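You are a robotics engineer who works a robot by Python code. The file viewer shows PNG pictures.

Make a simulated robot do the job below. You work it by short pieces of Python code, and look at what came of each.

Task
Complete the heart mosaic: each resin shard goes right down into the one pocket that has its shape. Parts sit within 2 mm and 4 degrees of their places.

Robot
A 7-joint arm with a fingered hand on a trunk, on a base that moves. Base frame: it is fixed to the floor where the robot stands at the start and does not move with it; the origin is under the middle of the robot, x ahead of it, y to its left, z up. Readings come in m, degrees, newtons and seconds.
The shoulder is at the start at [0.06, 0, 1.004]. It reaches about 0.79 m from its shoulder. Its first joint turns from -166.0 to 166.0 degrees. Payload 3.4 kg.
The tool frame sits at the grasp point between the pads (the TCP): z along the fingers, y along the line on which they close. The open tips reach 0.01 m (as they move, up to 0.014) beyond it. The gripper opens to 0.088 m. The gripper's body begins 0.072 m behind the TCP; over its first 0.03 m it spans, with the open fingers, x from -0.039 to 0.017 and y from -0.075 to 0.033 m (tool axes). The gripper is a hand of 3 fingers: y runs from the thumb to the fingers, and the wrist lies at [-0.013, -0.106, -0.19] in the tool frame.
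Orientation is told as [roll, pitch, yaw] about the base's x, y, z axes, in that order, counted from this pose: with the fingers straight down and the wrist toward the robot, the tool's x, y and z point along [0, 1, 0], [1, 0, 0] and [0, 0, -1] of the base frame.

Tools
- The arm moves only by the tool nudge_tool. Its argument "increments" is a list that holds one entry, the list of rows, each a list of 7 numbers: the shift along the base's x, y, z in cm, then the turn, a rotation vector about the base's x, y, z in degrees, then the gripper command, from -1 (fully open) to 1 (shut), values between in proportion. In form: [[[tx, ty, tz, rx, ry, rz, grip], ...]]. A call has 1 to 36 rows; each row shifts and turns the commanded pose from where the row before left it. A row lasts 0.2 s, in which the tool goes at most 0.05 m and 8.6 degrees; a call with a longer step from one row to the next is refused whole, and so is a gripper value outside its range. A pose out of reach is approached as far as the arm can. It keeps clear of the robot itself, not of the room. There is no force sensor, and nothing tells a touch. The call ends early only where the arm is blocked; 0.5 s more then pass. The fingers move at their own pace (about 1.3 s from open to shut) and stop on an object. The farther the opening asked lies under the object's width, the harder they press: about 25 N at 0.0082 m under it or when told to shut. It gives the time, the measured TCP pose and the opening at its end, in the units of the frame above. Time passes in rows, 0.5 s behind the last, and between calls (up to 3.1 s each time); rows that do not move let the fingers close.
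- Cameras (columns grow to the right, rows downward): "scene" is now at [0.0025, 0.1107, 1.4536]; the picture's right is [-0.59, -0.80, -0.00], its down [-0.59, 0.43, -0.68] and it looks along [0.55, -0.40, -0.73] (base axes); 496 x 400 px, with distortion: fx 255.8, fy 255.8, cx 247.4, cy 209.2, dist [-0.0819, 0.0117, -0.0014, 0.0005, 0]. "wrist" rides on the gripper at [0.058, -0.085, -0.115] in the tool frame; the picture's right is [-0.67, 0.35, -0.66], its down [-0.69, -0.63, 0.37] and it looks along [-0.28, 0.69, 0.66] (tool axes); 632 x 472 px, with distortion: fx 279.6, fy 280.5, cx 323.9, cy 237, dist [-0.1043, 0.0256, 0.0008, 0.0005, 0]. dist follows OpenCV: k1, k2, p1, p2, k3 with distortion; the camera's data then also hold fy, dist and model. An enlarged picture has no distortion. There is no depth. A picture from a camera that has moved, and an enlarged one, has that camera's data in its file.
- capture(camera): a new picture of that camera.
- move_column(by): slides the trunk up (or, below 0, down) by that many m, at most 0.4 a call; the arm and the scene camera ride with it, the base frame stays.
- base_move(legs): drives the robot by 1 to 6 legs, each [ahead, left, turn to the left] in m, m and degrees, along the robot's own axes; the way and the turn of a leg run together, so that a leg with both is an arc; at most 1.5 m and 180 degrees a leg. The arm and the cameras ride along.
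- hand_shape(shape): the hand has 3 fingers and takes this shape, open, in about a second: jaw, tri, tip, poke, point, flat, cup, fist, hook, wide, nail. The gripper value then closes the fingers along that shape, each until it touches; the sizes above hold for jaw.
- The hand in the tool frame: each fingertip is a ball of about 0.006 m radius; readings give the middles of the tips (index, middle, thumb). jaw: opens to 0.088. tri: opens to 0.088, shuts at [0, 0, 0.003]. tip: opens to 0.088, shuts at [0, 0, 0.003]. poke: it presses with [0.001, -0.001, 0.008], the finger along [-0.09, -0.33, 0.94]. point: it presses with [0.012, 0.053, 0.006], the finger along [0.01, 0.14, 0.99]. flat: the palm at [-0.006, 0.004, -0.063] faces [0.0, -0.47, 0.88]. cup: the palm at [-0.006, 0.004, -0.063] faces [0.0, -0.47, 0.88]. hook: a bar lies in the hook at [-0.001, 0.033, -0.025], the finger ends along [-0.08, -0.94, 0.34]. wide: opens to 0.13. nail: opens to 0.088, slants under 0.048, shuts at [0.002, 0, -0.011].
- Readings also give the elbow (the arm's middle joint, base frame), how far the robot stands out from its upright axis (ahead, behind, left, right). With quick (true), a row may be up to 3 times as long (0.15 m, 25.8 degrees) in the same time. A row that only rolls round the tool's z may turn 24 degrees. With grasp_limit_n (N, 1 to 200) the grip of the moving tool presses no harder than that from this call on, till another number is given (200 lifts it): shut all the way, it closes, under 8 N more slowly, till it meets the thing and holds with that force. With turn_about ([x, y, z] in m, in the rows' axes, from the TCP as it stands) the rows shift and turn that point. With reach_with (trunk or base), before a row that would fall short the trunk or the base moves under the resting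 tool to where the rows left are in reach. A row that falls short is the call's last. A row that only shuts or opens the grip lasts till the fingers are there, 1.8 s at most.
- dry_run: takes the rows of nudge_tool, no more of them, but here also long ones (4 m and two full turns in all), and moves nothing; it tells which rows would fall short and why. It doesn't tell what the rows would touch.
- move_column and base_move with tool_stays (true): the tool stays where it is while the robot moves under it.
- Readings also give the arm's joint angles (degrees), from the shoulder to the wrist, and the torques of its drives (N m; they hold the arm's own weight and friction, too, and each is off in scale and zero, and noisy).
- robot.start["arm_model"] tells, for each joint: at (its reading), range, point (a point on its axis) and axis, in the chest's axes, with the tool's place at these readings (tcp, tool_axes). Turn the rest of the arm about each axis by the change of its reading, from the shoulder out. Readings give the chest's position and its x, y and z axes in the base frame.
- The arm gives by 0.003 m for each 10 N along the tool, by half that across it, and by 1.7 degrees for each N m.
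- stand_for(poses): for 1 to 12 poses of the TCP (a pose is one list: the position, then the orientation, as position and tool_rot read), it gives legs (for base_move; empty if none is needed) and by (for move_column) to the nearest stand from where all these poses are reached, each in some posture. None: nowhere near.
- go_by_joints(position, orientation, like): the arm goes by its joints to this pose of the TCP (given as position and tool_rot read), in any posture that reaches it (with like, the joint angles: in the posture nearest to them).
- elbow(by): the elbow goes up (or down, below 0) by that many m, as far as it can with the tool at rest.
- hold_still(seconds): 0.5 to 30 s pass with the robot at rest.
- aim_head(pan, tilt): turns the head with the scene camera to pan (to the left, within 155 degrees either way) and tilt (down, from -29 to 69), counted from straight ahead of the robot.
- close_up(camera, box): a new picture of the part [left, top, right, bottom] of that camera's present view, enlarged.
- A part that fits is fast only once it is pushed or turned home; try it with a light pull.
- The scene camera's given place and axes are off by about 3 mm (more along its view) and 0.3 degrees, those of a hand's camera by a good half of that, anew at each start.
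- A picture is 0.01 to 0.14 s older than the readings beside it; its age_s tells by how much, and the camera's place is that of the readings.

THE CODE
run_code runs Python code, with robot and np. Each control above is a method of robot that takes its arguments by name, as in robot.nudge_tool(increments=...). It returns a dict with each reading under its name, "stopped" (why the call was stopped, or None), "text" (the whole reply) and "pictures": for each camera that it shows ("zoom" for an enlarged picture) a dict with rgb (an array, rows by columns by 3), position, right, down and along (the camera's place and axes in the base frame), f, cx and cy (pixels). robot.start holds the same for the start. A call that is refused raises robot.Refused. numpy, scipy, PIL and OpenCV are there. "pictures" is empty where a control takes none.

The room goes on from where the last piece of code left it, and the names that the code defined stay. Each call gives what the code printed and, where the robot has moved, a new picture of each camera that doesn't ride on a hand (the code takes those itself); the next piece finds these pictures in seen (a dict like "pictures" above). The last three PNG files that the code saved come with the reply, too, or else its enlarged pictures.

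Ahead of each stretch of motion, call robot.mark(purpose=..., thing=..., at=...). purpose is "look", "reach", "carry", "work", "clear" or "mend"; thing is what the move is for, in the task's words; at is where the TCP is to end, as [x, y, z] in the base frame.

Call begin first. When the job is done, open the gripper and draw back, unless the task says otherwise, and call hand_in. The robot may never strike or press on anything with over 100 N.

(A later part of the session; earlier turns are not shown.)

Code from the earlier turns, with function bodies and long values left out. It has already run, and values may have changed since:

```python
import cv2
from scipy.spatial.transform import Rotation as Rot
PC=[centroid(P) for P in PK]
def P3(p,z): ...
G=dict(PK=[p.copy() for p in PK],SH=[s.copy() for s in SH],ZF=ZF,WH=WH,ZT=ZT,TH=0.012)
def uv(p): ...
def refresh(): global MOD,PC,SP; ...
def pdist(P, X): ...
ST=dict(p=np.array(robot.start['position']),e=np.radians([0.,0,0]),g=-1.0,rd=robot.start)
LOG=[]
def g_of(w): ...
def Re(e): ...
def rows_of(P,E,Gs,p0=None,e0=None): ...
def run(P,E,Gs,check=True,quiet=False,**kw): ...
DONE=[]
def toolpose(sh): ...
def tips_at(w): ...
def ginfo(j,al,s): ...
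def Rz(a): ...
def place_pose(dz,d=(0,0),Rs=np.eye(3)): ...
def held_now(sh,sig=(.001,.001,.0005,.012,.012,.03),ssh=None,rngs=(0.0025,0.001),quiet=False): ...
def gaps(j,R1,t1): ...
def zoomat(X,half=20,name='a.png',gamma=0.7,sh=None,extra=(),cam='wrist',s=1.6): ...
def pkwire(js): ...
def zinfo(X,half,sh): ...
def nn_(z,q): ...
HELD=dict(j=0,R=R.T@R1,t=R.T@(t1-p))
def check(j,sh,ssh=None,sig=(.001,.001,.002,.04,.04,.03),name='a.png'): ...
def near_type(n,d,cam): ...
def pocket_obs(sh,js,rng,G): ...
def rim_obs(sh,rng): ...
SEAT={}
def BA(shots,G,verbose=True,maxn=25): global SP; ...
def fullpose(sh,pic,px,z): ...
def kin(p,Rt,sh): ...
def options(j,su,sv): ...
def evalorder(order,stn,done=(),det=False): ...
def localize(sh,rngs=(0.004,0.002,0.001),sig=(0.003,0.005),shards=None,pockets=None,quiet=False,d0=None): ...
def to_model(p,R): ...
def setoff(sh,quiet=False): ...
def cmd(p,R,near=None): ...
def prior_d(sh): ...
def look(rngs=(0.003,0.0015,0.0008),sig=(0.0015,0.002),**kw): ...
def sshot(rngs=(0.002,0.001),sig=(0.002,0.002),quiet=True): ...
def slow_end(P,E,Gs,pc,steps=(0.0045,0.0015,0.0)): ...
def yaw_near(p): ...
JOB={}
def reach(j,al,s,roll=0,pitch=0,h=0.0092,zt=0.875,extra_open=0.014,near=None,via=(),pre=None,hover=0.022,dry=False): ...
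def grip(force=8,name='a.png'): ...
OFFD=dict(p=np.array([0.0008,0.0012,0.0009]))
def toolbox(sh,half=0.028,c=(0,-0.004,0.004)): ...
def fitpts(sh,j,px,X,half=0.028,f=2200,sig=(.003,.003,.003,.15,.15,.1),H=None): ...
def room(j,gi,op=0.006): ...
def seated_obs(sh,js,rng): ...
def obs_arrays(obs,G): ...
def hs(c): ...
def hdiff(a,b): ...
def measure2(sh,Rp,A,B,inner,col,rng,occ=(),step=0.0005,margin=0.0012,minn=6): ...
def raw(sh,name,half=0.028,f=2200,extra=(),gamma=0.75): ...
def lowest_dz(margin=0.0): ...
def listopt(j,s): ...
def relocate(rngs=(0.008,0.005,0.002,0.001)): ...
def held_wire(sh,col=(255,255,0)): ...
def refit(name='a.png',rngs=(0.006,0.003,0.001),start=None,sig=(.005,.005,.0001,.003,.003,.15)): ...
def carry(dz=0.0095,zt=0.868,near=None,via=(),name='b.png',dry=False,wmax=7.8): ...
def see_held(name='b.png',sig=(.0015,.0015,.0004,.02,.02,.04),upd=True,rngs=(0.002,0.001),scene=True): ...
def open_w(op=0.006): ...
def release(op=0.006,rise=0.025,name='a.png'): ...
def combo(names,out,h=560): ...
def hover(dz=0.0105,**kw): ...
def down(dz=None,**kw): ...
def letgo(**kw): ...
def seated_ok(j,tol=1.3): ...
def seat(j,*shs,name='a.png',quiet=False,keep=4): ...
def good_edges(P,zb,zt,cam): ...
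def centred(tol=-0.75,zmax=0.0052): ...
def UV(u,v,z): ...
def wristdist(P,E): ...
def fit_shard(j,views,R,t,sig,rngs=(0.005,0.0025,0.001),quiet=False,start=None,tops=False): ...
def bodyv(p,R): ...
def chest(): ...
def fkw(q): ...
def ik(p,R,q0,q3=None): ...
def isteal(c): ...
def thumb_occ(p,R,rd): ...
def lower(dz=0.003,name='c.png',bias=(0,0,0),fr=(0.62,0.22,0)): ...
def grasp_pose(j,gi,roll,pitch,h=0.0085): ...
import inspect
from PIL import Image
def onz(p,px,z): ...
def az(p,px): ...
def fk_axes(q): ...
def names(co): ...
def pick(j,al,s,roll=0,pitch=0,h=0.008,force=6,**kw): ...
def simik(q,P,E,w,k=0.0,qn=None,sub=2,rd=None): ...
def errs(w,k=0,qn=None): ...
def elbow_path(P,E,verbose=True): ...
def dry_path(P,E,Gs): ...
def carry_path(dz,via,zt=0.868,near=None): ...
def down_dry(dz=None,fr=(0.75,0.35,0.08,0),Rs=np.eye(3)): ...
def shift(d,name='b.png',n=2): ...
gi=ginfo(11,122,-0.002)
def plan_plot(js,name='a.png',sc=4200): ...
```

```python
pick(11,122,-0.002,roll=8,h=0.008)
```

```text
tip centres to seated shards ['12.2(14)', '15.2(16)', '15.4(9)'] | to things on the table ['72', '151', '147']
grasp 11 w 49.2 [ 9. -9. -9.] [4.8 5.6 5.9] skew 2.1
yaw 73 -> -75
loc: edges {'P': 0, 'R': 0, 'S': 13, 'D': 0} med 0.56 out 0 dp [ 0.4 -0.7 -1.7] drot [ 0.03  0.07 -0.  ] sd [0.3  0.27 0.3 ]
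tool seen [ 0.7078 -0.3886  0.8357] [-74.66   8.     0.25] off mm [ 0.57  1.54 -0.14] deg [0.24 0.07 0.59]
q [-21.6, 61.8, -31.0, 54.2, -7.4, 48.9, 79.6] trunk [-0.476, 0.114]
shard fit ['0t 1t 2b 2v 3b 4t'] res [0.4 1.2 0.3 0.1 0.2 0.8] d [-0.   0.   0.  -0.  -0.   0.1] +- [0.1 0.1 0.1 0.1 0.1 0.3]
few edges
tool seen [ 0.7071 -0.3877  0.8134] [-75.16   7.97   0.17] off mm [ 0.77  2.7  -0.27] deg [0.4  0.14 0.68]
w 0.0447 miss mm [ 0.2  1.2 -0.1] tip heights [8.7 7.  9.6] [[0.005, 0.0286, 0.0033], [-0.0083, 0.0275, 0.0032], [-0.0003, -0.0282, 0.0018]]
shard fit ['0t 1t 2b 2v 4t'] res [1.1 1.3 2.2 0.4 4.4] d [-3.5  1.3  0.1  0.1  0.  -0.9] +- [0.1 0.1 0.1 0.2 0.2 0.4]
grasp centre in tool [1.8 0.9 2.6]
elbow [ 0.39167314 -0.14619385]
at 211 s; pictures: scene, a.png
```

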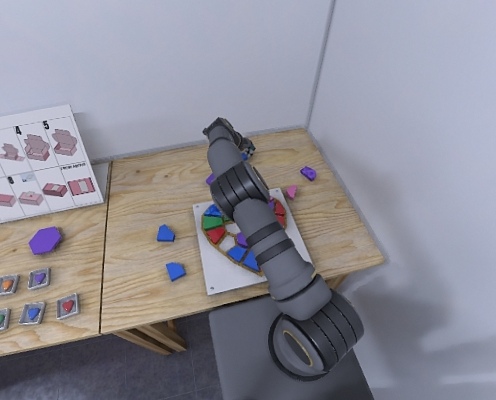

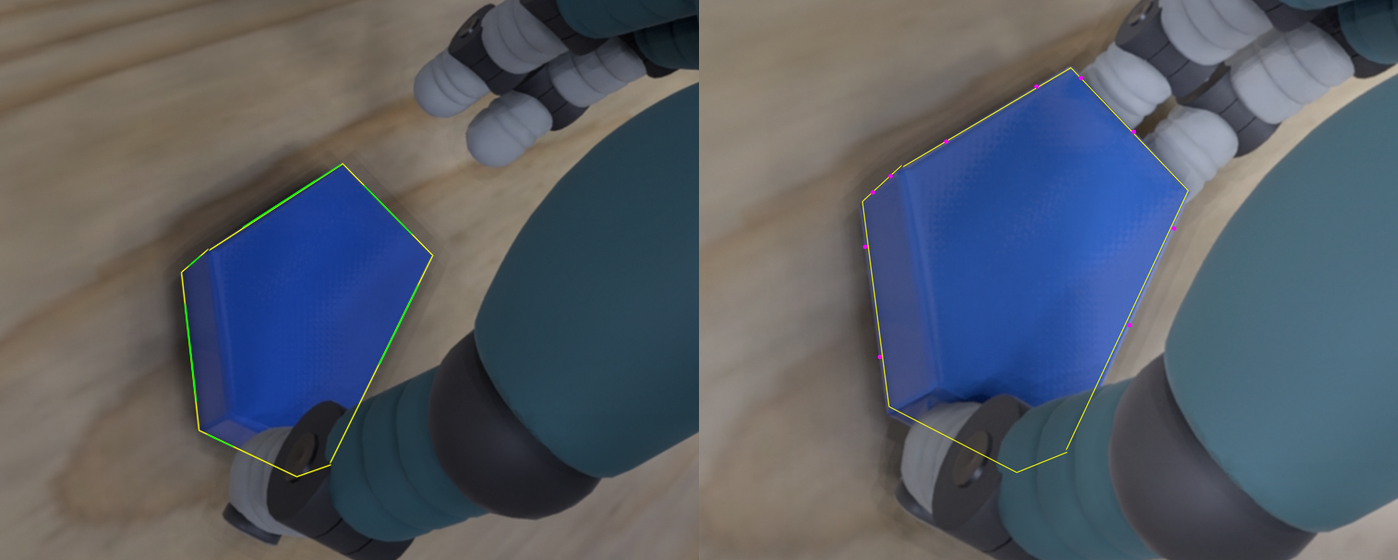

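```python
refit(sig=(.005,.005,.002,.01,.01,.15))
pp,Rp_=place_pose(0.012); pc,ec=cmd(pp,Rp_,np.radians(100)); print(uv(pp),np.degrees(ec),wristdist([pc],[ec]),bodyv(pp,Rp_)); carry(dz=0.013,dry=True,near=np.radians(100)); print(lowest_dz())
```

```text
shard fit ['0t 1t 2b 2v 4t'] res [0.1 0.4 0.2 0.4 0.3] d [-2.9 -0.5  2.3  0.  -0.1 -0.5] +- [0.1 0.3 0.4 0.5 0.5 0.4]
grasp centre in tool [ 2.6 -0.9  0.5]
[ 0.44744549 -0.11315466] [121.89030137   8.14491947   0.54627598] [0.39723384] {'wrist': [0.549, -0.161], 'cam': [0.477, -0.203], 'knuckle': [0.432, -0.072], 'palm': [0.503, -0.128], 'thumb': [0.478, -0.139]}
yaw -76 -> 123 32 rows
every row is in reach
elbow foreseen: end [ 0.334 -0.359] z 1.136 min v -0.376 min z 1.094 q [ 46.  57.  71. 106. -21.  75. -97.] wrist dist 0.395..0.537
tips over shard foot [6.5 4.7 7.3] lowest dz [4.2 6.  4.3]
0.005950893031440611
at 211 s; pictures: scene, a.png
```

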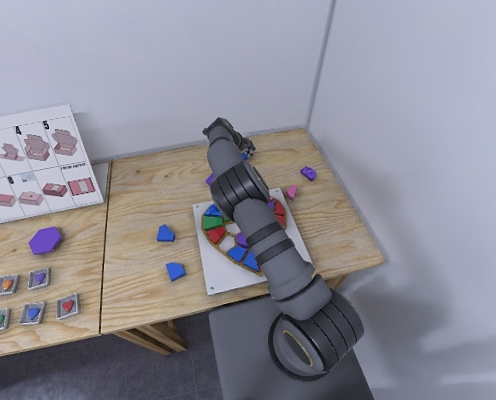

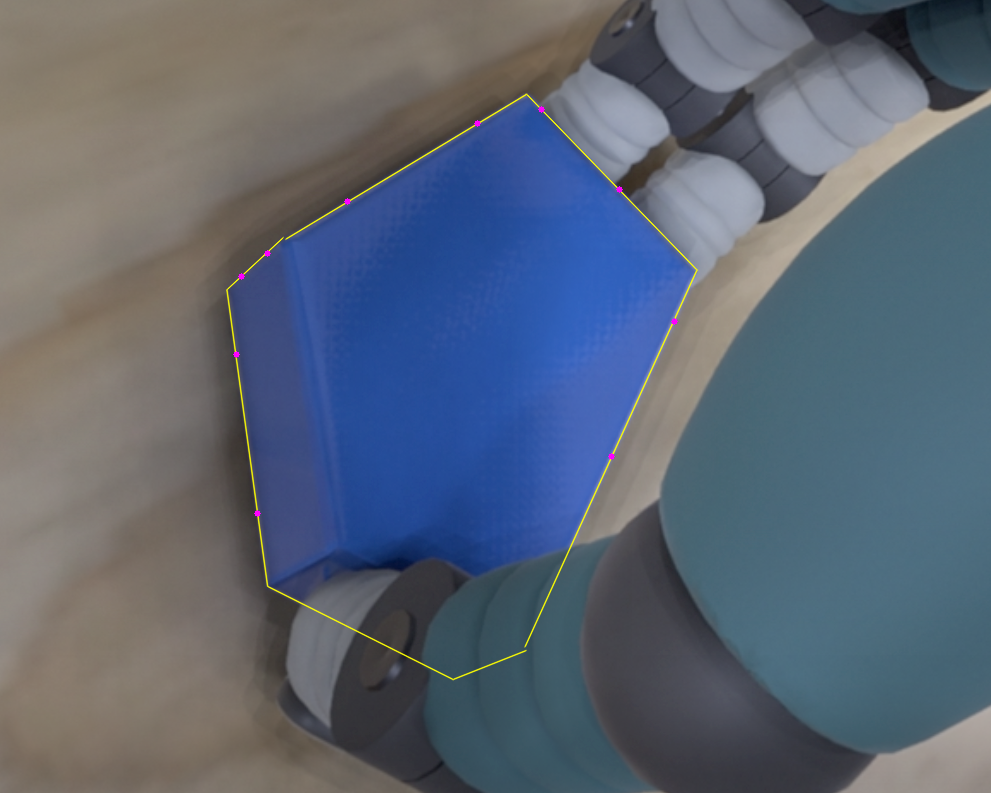

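```python
sh=hover(dz=0.013,near=np.radians(100)); print(uv(np.array(ST['rd']['elbow'])),ST['rd']['stands out']); print(lowest_dz())
```

```text
yaw -76 -> 123 32 rows
q [44.6, 56.0, 70.4, 106.0, -20.8, 74.7, -98.0] elbow [0.2514, -0.4149, 1.1394] trunk [-0.476, 0.114]
loc: edges {'P': 9, 'R': 5, 'S': 5, 'D': 15} med 0.88 out 3 dp [-0.6 -0.2 -1.4] drot [ 0.1  -0.    0.01] sd [0.09 0.1  0.04]
tool seen [ 0.4139 -0.2015  0.837 ] [123.17   7.95   0.27] off mm [-1.33  1.99 -0.38] deg [-0.05 -0.16  0.61]
as held: mm [-0.88  0.74 12.91] deg [-0.05 -0.16  0.61]
shard fit ['0t 1t 2b 2v 4t', '0b 1b 2t 2v 3t 4t'] res [0.6 0.8 0.5 0.3 0.9 0.4 0.3 0.6 1.1 1.7 0.9] d [ 0.  -0.  -1.2 -0.7 -0.2  0.7] +- [0.1 0.1 0.1 0.6 0.7 0.3]
shard to pocket mm [-0.83  0.73 11.72] deg [-0.8  -0.39  1.33] gaps [-0.67 -0.54  0.85  1.54  0.42]
w 0.0442 tips over floor [19.3 17.6 20.3]
[ 0.33093267 -0.35472177] [0.513, 0.278, 0.268, 0.264]
tips over shard foot [8.  6.3 8.2] lowest dz [2.6 4.3 3.5]
0.004345276640653641
at 218 s; pictures: scene, a.png
```

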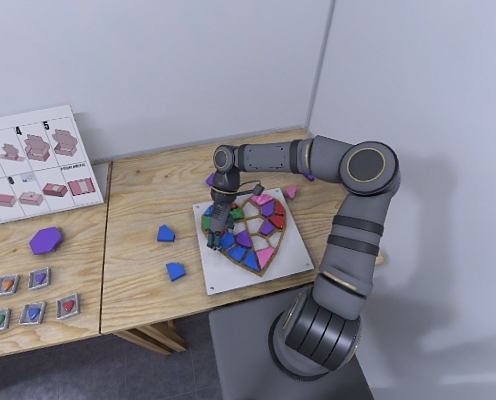

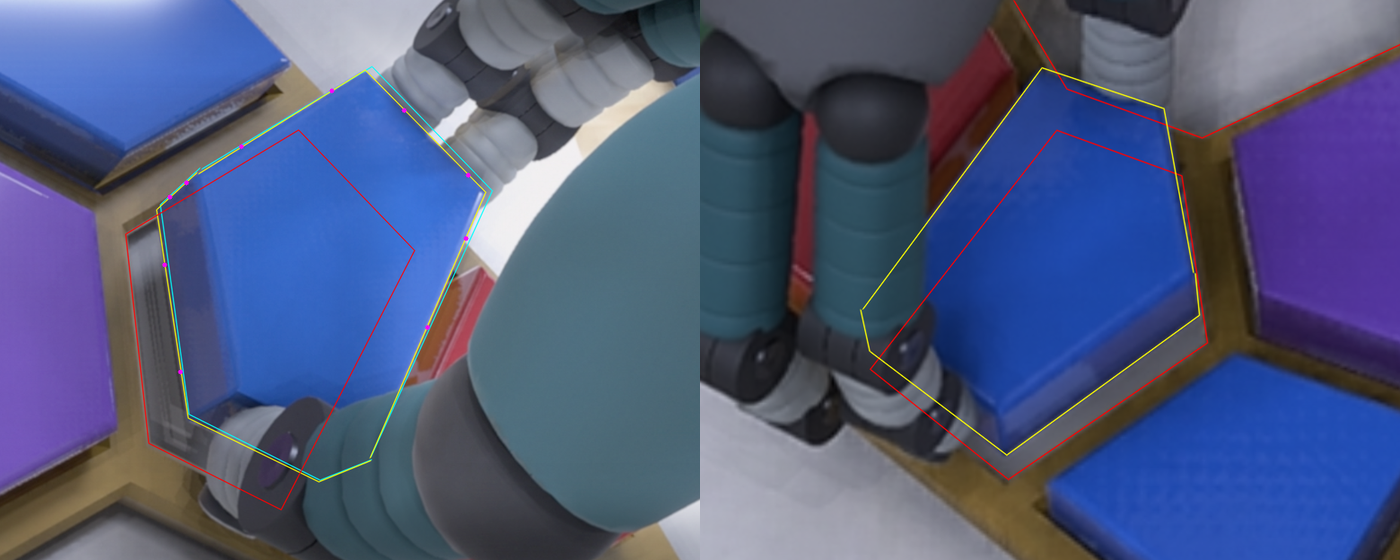

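```python
sh=down()
if centred(): letgo(op=0.005)
```

```text
tips over shard foot [8.  6.3 8.2] lowest dz [2.1 3.8 3. ]
loc: edges {'P': 9, 'R': 5, 'S': 3, 'D': 14} med 0.7 out 5 dp [-1.7 -0.4 -1.3] drot [ 0.08 -0.02  0.03] sd [0.1  0.1  0.04]
tool seen [ 0.4151 -0.2023  0.8298] [121.97   7.83  -0.59] off mm [-1.12  2.09  0.33] deg [-0.07 -0.2   0.74]
as held: mm [0.22 0.09 4.55] deg [-0.02 -0.03  0.13]
shard fit ['0t 1t 2b 2v 4t', '0b 1b 2t 2v 3t 4t'] res [0.7 0.8 0.1 0.  0.9 4.7 0.9 0.9 1.2 1.  1. ] d [-0.   0.   0.   0.1 -0.8 -0.5] +- [0.1 0.1 0.1 0.6 0.7 0.3]
shard to pocket mm [0.2  0.1  4.58] deg [ 0.05 -0.88 -0.41] gaps [0.5  0.73 0.64 0.48 0.23]
w 0.0438 tips over floor [12.6 10.8 12.7]
loc: edges {'P': 12, 'R': 5, 'S': 7, 'D': 18} med 0.95 out 3 dp [-0.5 -0.3 -1.6] drot [0.16 0.02 0.05] sd [0.07 0.1  0.04]
tool seen [ 0.4154 -0.2038  0.8533] [121.99   7.84  -0.49] off mm [-0.8   0.6  -1.19] deg [-0.16 -0.23  0.76]
shard fit ['2t 2v 3t 4t', '0t 1t 4t'] res [0.7 0.3 0.7 0.6 0.8 0.6 0.8] d [-0.  -0.3  0.2 -0.2 -0.8  0. ] +- [0.2 0.1 0.2 0.8 1.  0.3]
seat 11 corner heights [ 0.1 -0.2  0.   0.4  0.5] +-0.2 | flat fit [-0.08 -0.3 ] 0.2 deg edges 7 res med 0.5 max 1.3 min gap 0.27
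at 221 s; pictures: scene, c.png
```

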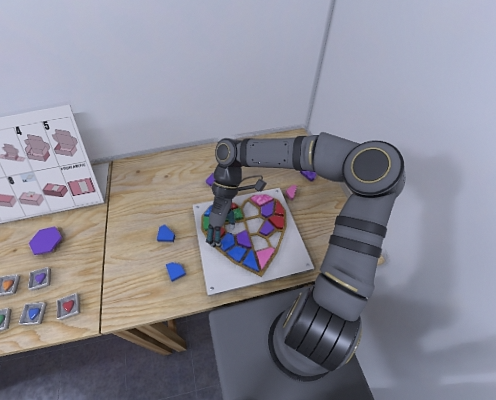

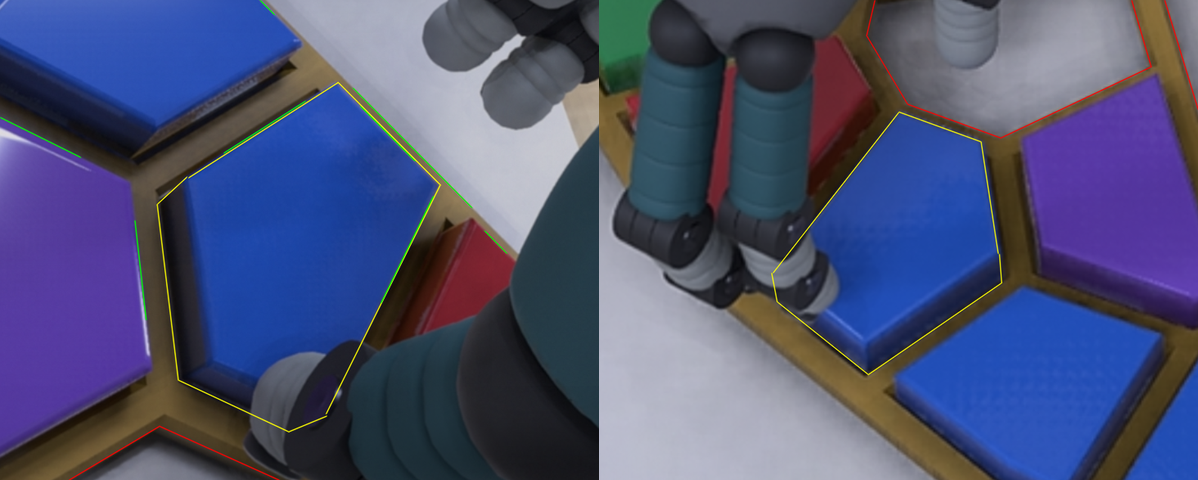

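```python
listopt(8,'B2')
for al,s in [(261,0),(263,0),(263,-0.002),(263,0.002),(83,0),(83,0.002),(83,-0.002),(83,0.004)]:
    gi=ginfo(8,al,s); print(al,s,round(gi['w']*1e3,1),gi['angs'],gi['e'],round(gi['skew']*1e3,1),end=' '); room(8,gi)
gi=ginfo(8,261,0); pg,Rg=grasp_pose(8,gi,-14,2,0.009); print(bodyv(pg,Rg)); print(((pg+(tips_at(gi['w'])@Rg.T))[:,2]-G['ZT']).round(4))
reach(8,261,0,roll=-14,pitch=2,h=0.009,dry=True)
```

```text
8 B2 [(((9,), (10,)), 6.6, 'al-99 s0 a11 e5 r-14 p0'), (((4,), (10,)), 9.5, 'al-113 s8 a11 e3 r-8 p0'), (((5,), (14,)), 13.0, 'al173 s6 a9 e5 r0 p0'), (((5,), (11,)), 17.3, 'al144 s-8 a20 e2 r0 p0'), (((5,), (11, 14)), 19.3, 'al155 s0 a26 e4 r0 p0')]
261 0 53.8 [12. -3. -3.] [9.3 8.  5.8] 0.8 tip centres to seated shards ['0.0(9)', '17.4(5)', '15.5(14)'] | to things on the table ['83', '89', '100']
263 0 53.6 [10. -5. -5.] [8.1 6.8 7. ] 1.3 tip centres to seated shards ['0.0(9)', '16.3(5)', '16.6(14)'] | to things on the table ['84', '88', '99']
263 -0.002 53.1 [10. -5. -5.] [6.1 8.8 5. ] 1.3 tip centres to seated shards ['0.0(9)', '18.2(5)', '14.7(14)'] | to things on the table ['86', '89', '101']
263 0.002 54.1 [10. -5. -5.] [9.2 4.8 9. ] 1.3 tip centres to seated shards ['0.0(9)', '14.5(5)', '18.5(14)'] | to things on the table ['83', '86', '97']
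83 0 54.1 [-5. 10. 10.] [11.8  3.1  2.1] -2.4 tip centres to seated shards ['21.1(5)', '0.0(9)', '0.4(9)'] | to things on the table ['92', '89', '77']
83 0.002 53.6 [-5. 10. 10.] [13.8  1.   4.1] -2.4 tip centres to seated shards ['23.0(5)', '0.0(9)', '0.0(9)'] | to things on the table ['93', '90', '79']
83 -0.002 54.7 [-5. 10. 10.] [9.8 5.1 0. ] -2.4 tip centres to seated shards ['19.1(5)', '0.0(9)', '2.4(9)'] | to things on the table ['90', '87', '75']
83 0.004 53.0 [-5. 19. 10.] [12.   0.   6.1] -2.5 tip centres to seated shards ['21.3(14)', '0.0(9)', '0.0(9)'] | to things on the table ['95', '92', '80']
{'wrist': [0.542, -0.461], 'cam': [0.533, -0.408], 'knuckle': [0.68, -0.42], 'palm': [0.597, -0.451], 'thumb': [0.607, -0.456]}
[0.0072 0.0105 0.0116]
grasp 8 w 53.8 [12. -3. -3.] [9.3 8.  5.8] skew 0.8
yaw 121 -> 16
every row is in reach
elbow foreseen: end [ 0.265 -0.4  ] z 1.159 min v -0.409 min z 1.146 q [ 65.  48.  47.  89. -14.  26. -60.] wrist dist 0.389..0.459
at 221 s; pictures: scene
```

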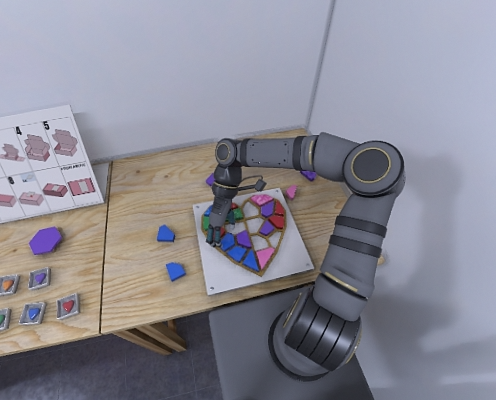

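```python
OFFD['p']=np.array([-0.0003,0.0012,-0.0003])
pick(8,261,0,roll=-14,pitch=1.2,h=0.0086); print(ST['rd']['stands out'])
```

```text
tip centres to seated shards ['0.0(9)', '17.4(5)', '15.5(14)'] | to things on the table ['83', '89', '100']
grasp 8 w 53.8 [12. -3. -3.] [9.3 8.  5.8] skew 0.8
yaw 121 -> 16
loc: edges {'P': 0, 'R': 0, 'S': 15, 'D': 0} med 0.61 out 0 dp [ 0.5 -0.9 -0.6] drot [-0.06 -0.06 -0.14] sd [0.24 0.27 0.1 ]
tool seen [ 0.5401 -0.567   0.8364] [ 16.56 -14.17   1.62] off mm [-0.8   0.64  0.08] deg [-0.28  0.35  0.18]
q [65.1, 48.3, 47.0, 89.2, -13.8, 25.8, -60.8] trunk [-0.476, 0.114]
shard fit ['1t 2t 3t 4b 4v 5b'] res [0.3 0.5 0.4 0.6 0.5 0.7] d [ 0.1  0.  -0.   0.  -0.   0.5] +- [0.1 0.1 0.1 0.1 0.1 0.3]
loc: edges {'P': 0, 'R': 0, 'S': 6, 'D': 0} med 0.42 out 0 dp [ 0.1 -0.7 -1. ] drot [-0.01  0.01 -0.03] sd [0.24 0.25 0.19]
tool seen [ 0.5426 -0.5657  0.8124] [ 16.63 -13.67   1.24] off mm [ 1.18  1.36 -1.54] deg [0.03 0.49 0.42]
w 0.0504 miss mm [ 2.   0.7 -1.6] tip heights [4.2 7.6 7.9] [[0.005, 0.0311, 0.0044], [-0.0093, 0.0303, 0.0044], [0.0001, -0.0321, 0.0032]]
shard fit ['0b 2t 3t 4b 4v 5b'] res [0.1 0.2 0.7 0.4 0.3 0.8] d [ 0.5 -3.6 -0.   0.1 -0.  -0.7] +- [0.1 0.1 0.1 0.2 0.2 0.3]
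grasp centre in tool [ 0.5 -1.7  1.4]
elbow [ 0.27018281 -0.40623346]
[0.609, 0.278, 0.268, 0.29]
at 228 s; pictures: scene, a.png
```

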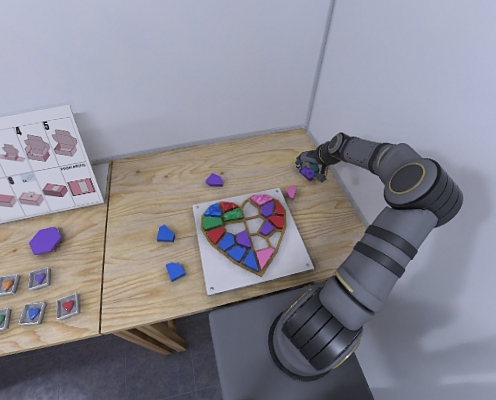

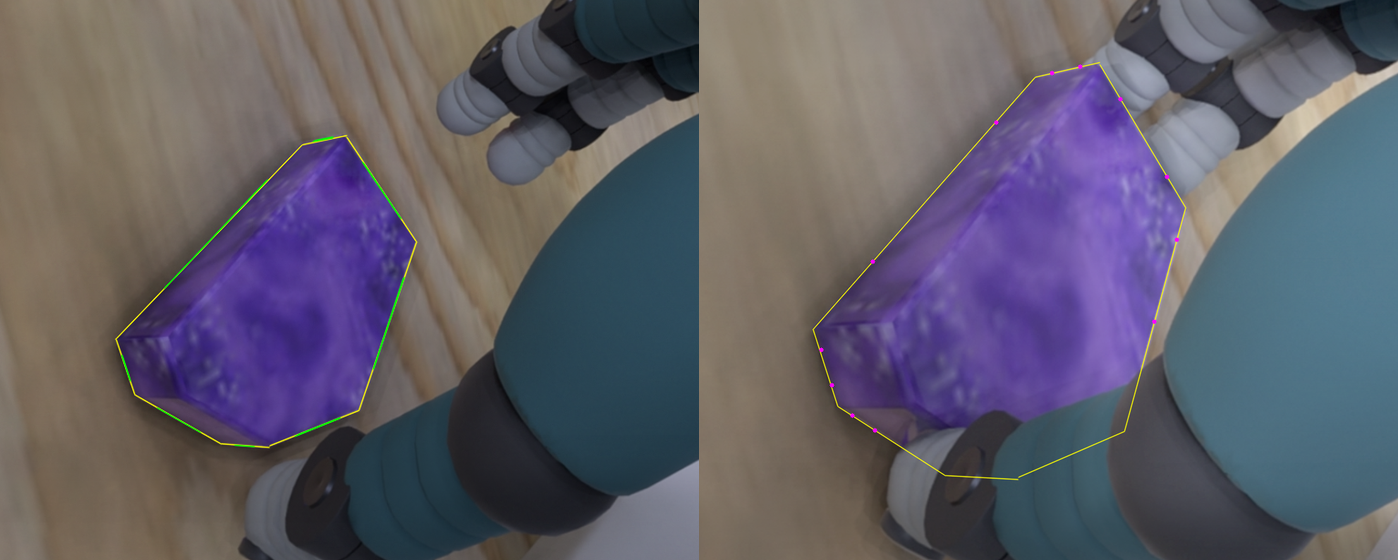

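```python
pp,Rp_=place_pose(0.016); pc,ec=cmd(pp,Rp_,np.radians(-90)); print(uv(pp),np.degrees(ec),wristdist([pc],[ec]),bodyv(pp,Rp_)); carry(dz=0.017,dry=True,near=np.radians(-90)); print(lowest_dz())
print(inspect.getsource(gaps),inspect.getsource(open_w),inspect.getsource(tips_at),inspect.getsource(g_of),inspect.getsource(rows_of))
```

```text
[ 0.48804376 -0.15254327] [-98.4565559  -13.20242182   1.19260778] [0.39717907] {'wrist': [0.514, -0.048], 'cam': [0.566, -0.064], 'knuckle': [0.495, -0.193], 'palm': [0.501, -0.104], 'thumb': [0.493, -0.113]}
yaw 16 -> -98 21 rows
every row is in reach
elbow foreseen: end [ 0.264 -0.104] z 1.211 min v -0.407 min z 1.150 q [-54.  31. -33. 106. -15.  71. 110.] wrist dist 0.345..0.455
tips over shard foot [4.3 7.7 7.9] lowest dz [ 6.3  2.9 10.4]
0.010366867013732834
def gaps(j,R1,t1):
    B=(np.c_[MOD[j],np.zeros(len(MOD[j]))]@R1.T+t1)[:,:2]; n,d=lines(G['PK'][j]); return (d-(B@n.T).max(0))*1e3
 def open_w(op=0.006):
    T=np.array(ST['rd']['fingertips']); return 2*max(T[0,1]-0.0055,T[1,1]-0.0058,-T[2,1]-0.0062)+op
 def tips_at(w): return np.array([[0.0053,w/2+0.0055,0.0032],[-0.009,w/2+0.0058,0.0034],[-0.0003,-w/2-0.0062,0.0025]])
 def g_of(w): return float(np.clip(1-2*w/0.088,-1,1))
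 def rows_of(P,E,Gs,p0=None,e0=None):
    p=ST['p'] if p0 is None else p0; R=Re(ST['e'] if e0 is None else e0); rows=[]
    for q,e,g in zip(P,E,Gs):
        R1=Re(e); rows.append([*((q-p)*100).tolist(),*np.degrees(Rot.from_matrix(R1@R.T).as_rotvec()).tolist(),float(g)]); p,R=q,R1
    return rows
at 228 s; pictures: scene
```

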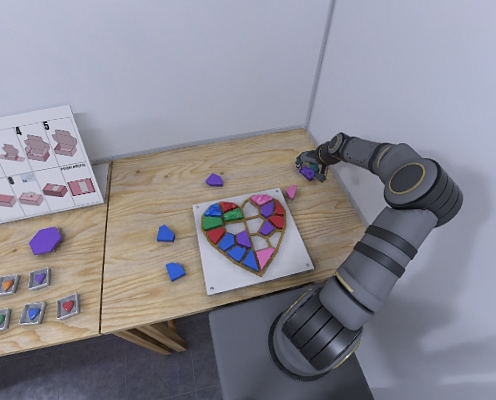

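```python
TGT=dict(Rs=np.eye(3),d=np.zeros(2))
def place_pose(dz,d=None,Rs=None):
    j=HELD['j']; Rs=TGT['Rs'] if Rs is None else Rs; d=TGT['d'] if d is None else d
    Rt=Rs@HELD['R'].T; return P3(PC[j]+np.array(d),G['ZF']+dz)-Rt@HELD['t'],Rt
def tilt(deg,toward):
    a=np.radians(toward); return Rot.from_rotvec(np.radians(deg)*np.array([-np.sin(a),np.cos(a),0])).as_matrix()
def lowest_dz(margin=0.0,out=0.001,quiet=False):
    j=HELD['j']; T0=(np.array(ST['rd']['fingertips'])-HELD['t'])@HELD['R']; T=(np.array(ST['rd']['fingertips'])+np.array([[0,out,0],[0,out,0],[0,-out,0]])-HELD['t'])@HELD['R']@TGT['Rs'].T; need=[]
    for t,rad in zip(T,(0.0058,0.0058,0.0068)):
        X=(t[:2]+PC[j]+TGT['d'])[None]; z=G['WT']+rad
        for k in DONE:
            d=pdist(SEAT[k],X)[0][0]+0.0005
            if d<rad: z=max(z,G['Z0']+G['TH']+np.sqrt(rad**2-d**2))
        need.append(z-t[2]+margin)
    dz=max(0.003,max(need))
    if not quiet: print('tips over shard foot',(T0[:,2]*1e3).round(1),'lowest dz',(np.array(need)*1e3).round(1),'corner heights',(((np.c_[MOD[j],np.zeros(len(MOD[j]))]@TGT['Rs'].T)[:,2]+dz)*1e3).round(1))
    return dz
TGT['Rs']=tilt(5,261); print(lowest_dz(-0.0005))
if carry(dz=0.016,dry=True,near=np.radians(-90))>-0.44: sh=hover(dz=0.016,near=np.radians(-90)); print(lowest_dz(-0.0005))
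```

```text
tips over shard foot [4.3 7.7 7.9] lowest dz [8.8 5.4 7.3] corner heights [11.3 11.   9.6  6.5  6.4 11. ]
0.008839729500206566
yaw 16 -> -98 21 rows
every row is in reach
elbow foreseen: end [ 0.272 -0.138] z 1.222 min v -0.407 min z 1.150 q [-40.  26. -20. 108. -19.  69. 112.] wrist dist 0.353..0.455
yaw 16 -> -98 21 rows
q [-35.7, 25.6, -13.8, 107.7, -21.1, 69.9, 113.5] elbow [0.2381, -0.2002, 1.2246] trunk [-0.476, 0.114]
loc: edges {'P': 13, 'R': 13, 'S': 5, 'D': 37} med 0.8 out 1 dp [-1.2 -0.6 -0.4] drot [-0.04  0.   -0.03] sd [0.08 0.06 0.02]
tool seen [ 0.4462 -0.2483  0.8398] [-97.59 -13.56   6.27] off mm [-0.45  2.92 -1.7 ] deg [ 0.11 -0.06  0.44]
as held: mm [-0.16  1.75 14.61] deg [ 5.05 -0.83  0.44]
shard fit ['0b 2t 3t 4b 4v 5b', '0b 1b 2b'] res [0.5 1.5 0.3 0.7 0.2 0.3 0.9 0.7 0.6] d [ 0.  -0.1 -0.7  0.2  0.  -0.4] +- [0.2 0.2 0.2 0.4 0.6 0.3]
shard to pocket mm [-0.14  1.72 13.9 ] deg [ 5.29 -0.79  0.06] gaps [-1.01 -0.75  0.53  2.37  1.2  -0.63]
w 0.0507 tips over floor [16.  19.4 25.2]
tips over shard foot [5.1 8.5 8.5] lowest dz [8.  4.6 6.9] corner heights [10.5 10.1  8.7  5.7  5.5 10.1]
0.007986689193961952
at 233 s; pictures: scene, a.png
```

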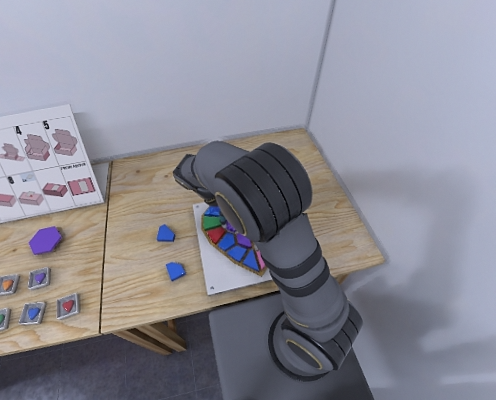

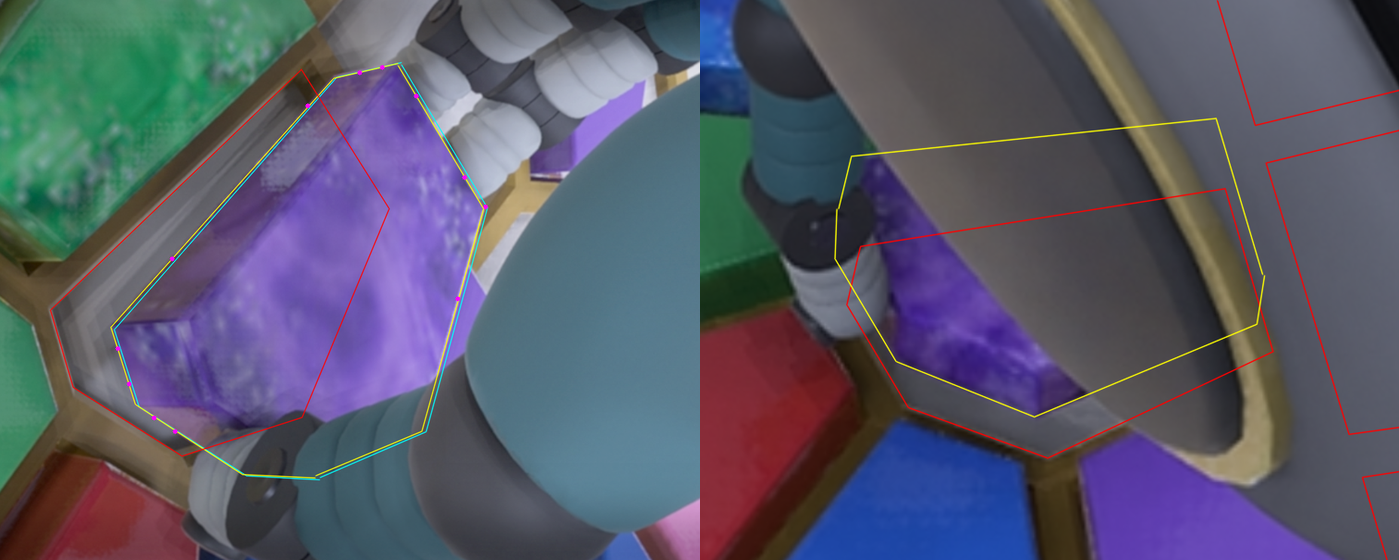

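```python
sh=down(dz=0.0076); print(centred(tol=-0.3,zmax=0.009))
```

```text
loc: edges {'P': 11, 'R': 12, 'S': 5, 'D': 35} med 0.95 out 1 dp [-1.6 -0.  -1.2] drot [-0.08 -0.01 -0.  ] sd [0.08 0.06 0.02]
tool seen [ 0.4471 -0.2504  0.8338] [-97.58 -13.59   6.26] off mm [ 0.29  2.5  -1.39] deg [ 0.46 -0.05  0.51]
as held: mm [ 0.74 -0.36  7.93] deg [ 5.29 -0.76  0.07]
shard fit ['0b 2t 3t 4b 4v 5b', '0b 1b 2b'] res [0.1 1.2 1.2 0.5 1.1 0.7 0.8 0.  0.2] d [-0.1 -0.2 -0.1 -0.   0.5  0.2] +- [0.2 0.2 0.2 0.3 0.6 0.4]
shard to pocket mm [ 0.6  -0.57  7.8 ] deg [ 5.25 -0.26  0.26] gaps [ 1.25  1.45  1.13  0.23 -0.22  0.78]
w 0.0507 tips over floor [10.  13.4 19.2]
True
at 234 s; pictures: scene, b.png
```

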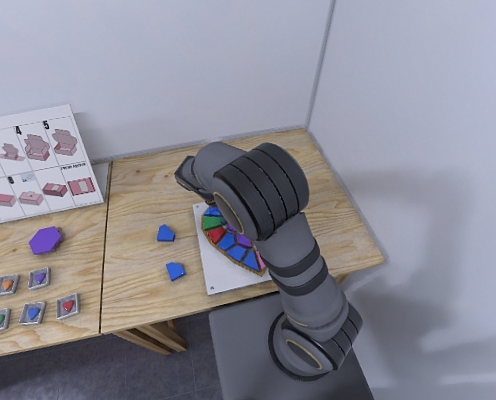

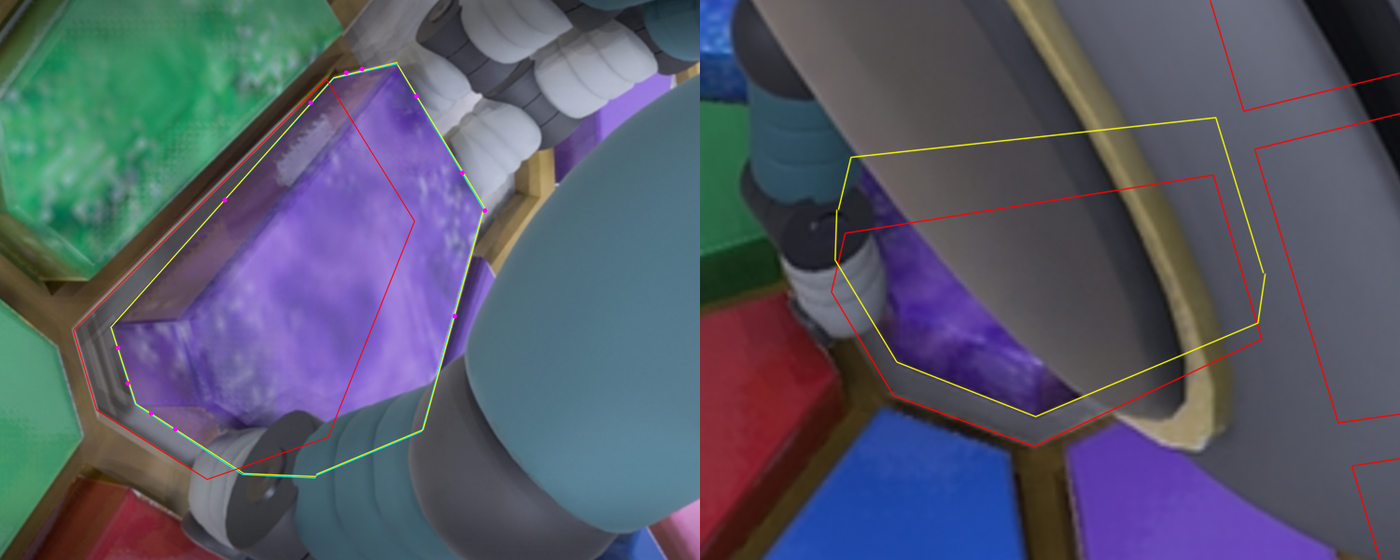

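```python
letgo(op=0.006); TGT['Rs']=np.eye(3)
```

```text
loc: edges {'P': 13, 'R': 15, 'S': 8, 'D': 36} med 0.89 out 1 dp [-1.1 -0.1 -0.3] drot [-0.03  0.07 -0.04] sd [0.07 0.07 0.02]
tool seen [ 0.4464 -0.2513  0.8583] [-97.54 -13.54   6.27] off mm [-0.39  1.58 -1.9 ] deg [ 0.46 -0.1   0.55]
shard fit ['4t', '1t 2t 3t 4v'] res [0.4 0.1 0.5 0.7 0.8] d [-0.2  0.5 -0.   0.2  1.4 -0.7] +- [0.2 0.2 0.2 0.9 0.9 0.3]
seat 8 corner heights [-0.3  0.2  0.5  0.3 -0.3 -0.5] +-0.2 | flat fit [-0.14  0.4 ] -0.7 deg edges 5 res med 0.8 max 1.4 min gap 0.13
at 236 s; pictures: scene, c.png
```

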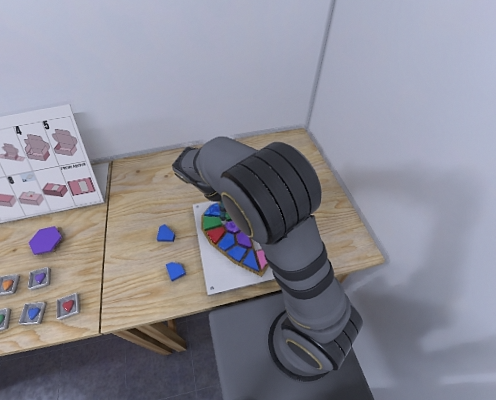

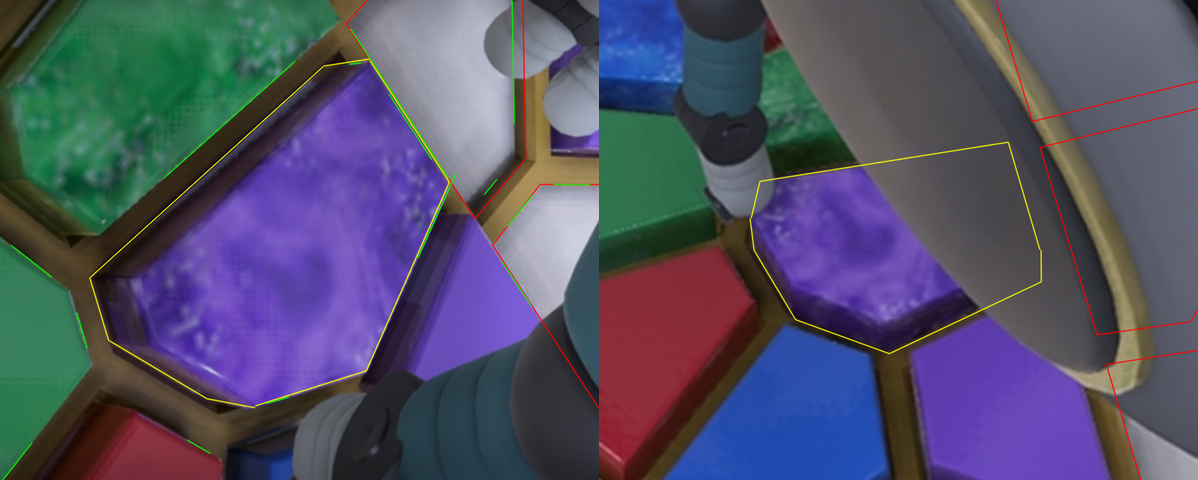

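```python
listopt(17,'B2')
for al,s in [(243,-0.006),(208,0),(208,0.002),(208,-0.002),(211,0),(215,0),(215,0.003),(215,-0.003),(29,-0.004),(29,0),(25,0)]:
    gi=ginfo(17,al,s); print(al,s,round(gi['w']*1e3,1),gi['angs'],gi['e'],round(gi['skew']*1e3,1),end=' '); room(17,gi)
plan_plot([(17,211,0),(17,29,-0.004),(10,337,0.002)])
r=robot.close_up(camera='scene',box=[255,165,325,221]); Image.fromarray(r['pictures']['zoom']['rgb']).save('b.png')
```

```text
17 B2 [(((), (13,)), 7.3, 'al29 s-4 a14 e6 r8 p0'), (((13,), ()), 10.7, 'al-149 s0 a14 e7 r0 p0'), (((15,), ()), 10.7, 'al-117 s-6 a20 e6 r0 p0'), (((), (15,)), 16.8, 'al66 s12 a23 e4 r0 p0')]
243 -0.006 25.8 [ 21. -21. -21.] [ 6.1 22.8 17.9] 5.4 tip centres to seated shards ['14.0(13)', '31.4(12)', '26.9(19)'] | to things on the table ['3', '61', '53']
208 0 26.9 [-12.  14.  14.] [ 8.4 27.3 13.9] -3.5 tip centres to seated shards ['0.0(13)', '36.3(12)', '23.1(19)'] | to things on the table ['14', '56', '48']
208 0.002 25.9 [-12.  14.  14.] [10.5 25.3 15.9] -3.5 tip centres to seated shards ['0.0(13)', '34.2(12)', '25.1(19)'] | to things on the table ['16', '57', '49']
208 -0.002 27.8 [-12.  14.  14.] [ 6.4 26.3 11.8] -3.5 tip centres to seated shards ['0.0(13)', '35.1(19)', '21.1(19)'] | to things on the table ['13', '55', '47']
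211 0 26.8 [-15.  11.  11.] [ 7.3 26.4 14.9] -2.7 tip centres to seated shards ['0.0(13)', '35.4(12)', '24.1(19)'] | to things on the table ['13', '57', '49']
215 0 27.0 [-19.   7.   7.] [ 5.8 25.3 16.2] -1.7 tip centres to seated shards ['0.0(13)', '34.3(12)', '25.4(19)'] | to things on the table ['11', '58', '50']
215 0.003 25.5 [-19.   7.   7.] [ 8.9 22.3 19.3] -1.7 tip centres to seated shards ['0.0(13)', '31.3(12)', '28.3(19)'] | to things on the table ['14', '59', '52']
215 -0.003 28.4 [-19.   7.   7.] [ 2.6 27.3 13.2] -1.7 tip centres to seated shards ['0.0(13)', '36.2(19)', '22.4(19)'] | to things on the table ['9', '56', '49']
29 -0.004 24.0 [ 13. -13. -13.] [27.6  7.  12.8] 3.3 tip centres to seated shards ['36.4(19)', '0.0(13)', '0.0(13)'] | to things on the table ['56', '13', '27']
29 0 25.9 [ 13. -13. -13.] [23.5  2.9 16.9] 3.3 tip centres to seated shards ['32.4(19)', '0.0(13)', '0.0(13)'] | to things on the table ['53', '9', '23']
25 0 26.1 [17. -9. -9.] [22.2  4.5 15.5] 2.3 tip centres to seated shards ['31.0(19)', '0.0(13)', '0.0(13)'] | to things on the table ['52', '11', '25']
at 236 s; pictures: a.png, b.png
```

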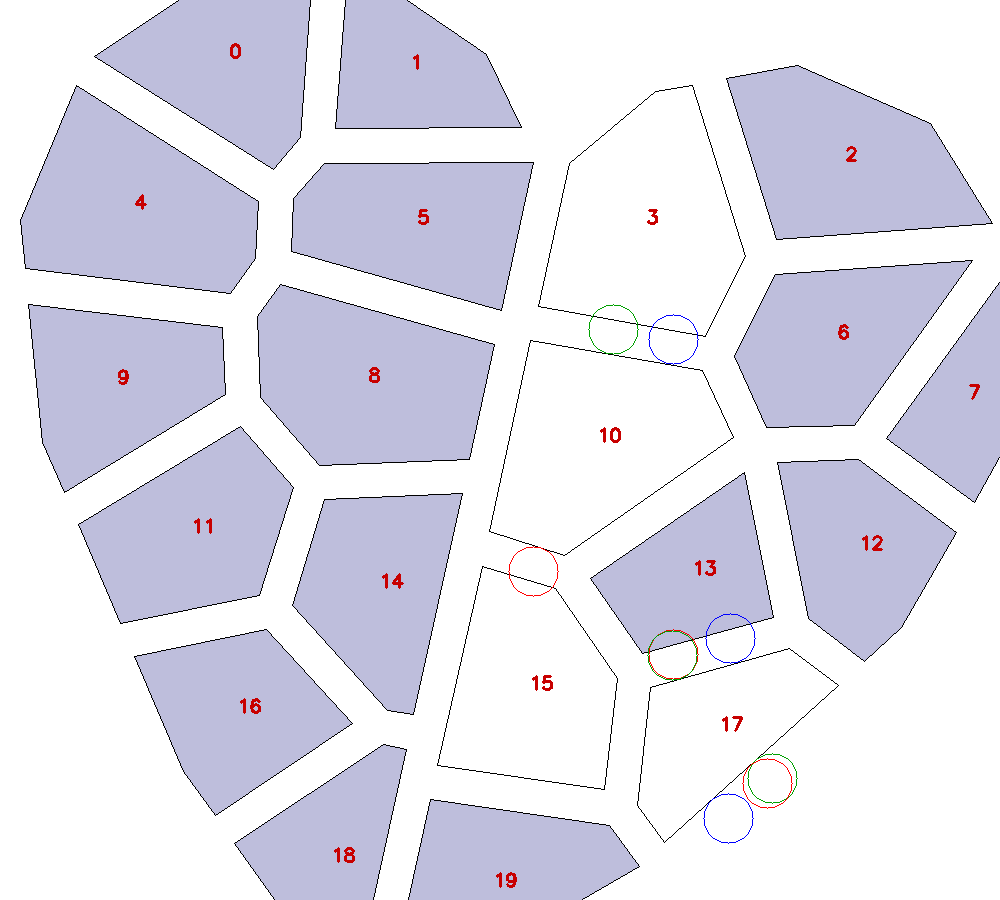

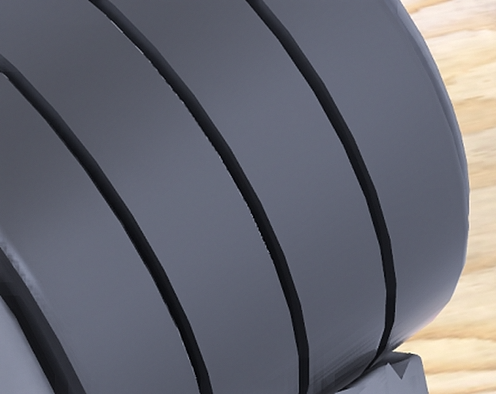

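```python
OFFD['p']=np.array([-0.0002,0.0015,-0.001])
gi=ginfo(17,210,0.002); pg,Rg=grasp_pose(17,gi,0,3,0.009); print(bodyv(pg,Rg)); print(((pg+(tips_at(gi['w'])@Rg.T))[:,2]-G['ZT']).round(4)); room(17,gi)
reach(17,210,0.002,roll=0,pitch=3,h=0.009,dry=True,near=np.radians(-120),extra_open=0.012)
```

```text
{'wrist': [0.639, -0.284], 'cam': [0.677, -0.347], 'knuckle': [0.542, -0.384], 'palm': [0.602, -0.321], 'thumb': [0.607, -0.334]}
[0.0081 0.0079 0.0108]
tip centres to seated shards ['0.0(13)', '33.7(12)', '25.7(19)'] | to things on the table ['15', '58', '50']
grasp 17 w 25.9 [-14.  12.  12.] [ 9.8 24.7 16.6] skew -3.0
yaw -98 -> -147
every row is in reach
elbow foreseen: end [ 0.367 -0.197] z 1.156 min v -0.197 min z 1.156 q [-11.  47. -28.  77.  -8.  78. 126.] wrist dist 0.397..0.490
at 236 s; pictures: scene
```

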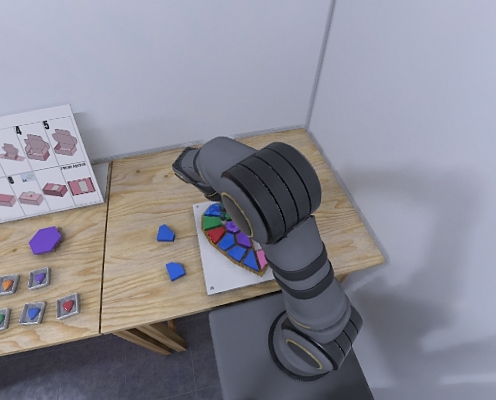

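```python
pick(17,210,0.002,roll=0,pitch=3,h=0.009,near=np.radians(-120),extra_open=0.012)
```

```text
tip centres to seated shards ['0.0(13)', '33.7(12)', '25.7(19)'] | to things on the table ['15', '58', '50']
grasp 17 w 25.9 [-14.  12.  12.] [ 9.8 24.7 16.6] skew -3.0
yaw -98 -> -147
loc: edges {'P': 8, 'R': 4, 'S': 3, 'D': 13} med 0.82 out 0 dp [ 0.3 -0.8 -0.7] drot [-0.1   0.05  0.05] sd [0.15 0.15 0.25]
tool seen [ 0.495  -0.4709  0.8363] [-146.28    0.06    3.38] off mm [ 1.    2.61 -0.98] deg [ 0.16 -0.35  0.72]
q [-11.3, 47.3, -27.6, 77.4, -8.1, 77.9, 125.4] trunk [-0.476, 0.114]
shard fit ['0b 2t 3t 4b 4v'] res [0.2 0.7 0.4 3.4 0.4] d [ 0.1 -0.2  0.   0.   0.   0.2] +- [0.1 0.1 0.1 0.1 0.1 0.3]
loc: edges {'P': 7, 'R': 3, 'S': 0, 'D': 10} med 0.77 out 0 dp [ 0.2  0.3 -0.4] drot [0.02 0.15 0.09] sd [0.16 0.17 0.44]
tool seen [ 0.4936 -0.4715  0.8138] [-147.2    -0.1     2.74] off mm [ 0.87  3.06 -1.46] deg [ 0.1  -0.07  0.52]
w 0.0211 miss mm [-0.1  0.4 -0.5] tip heights [7.1 8.4 9.5] [[0.0053, 0.0138, 0.004], [-0.0092, 0.0173, 0.0026], [0.0001, -0.0202, 0.0033]]
shard fit ['0b 3t 4b 4v'] res [1.1 3.4 0.7 1.2] d [ 0.1 -0.6  0.  -0.  -0.   0.4] +- [0.2 0.1 0.1 0.2 0.2 0.6]
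grasp centre in tool [ 1.  -2.8  2.9]
elbow [ 0.37135757 -0.19467279]
at 241 s; pictures: scene, a.png
```

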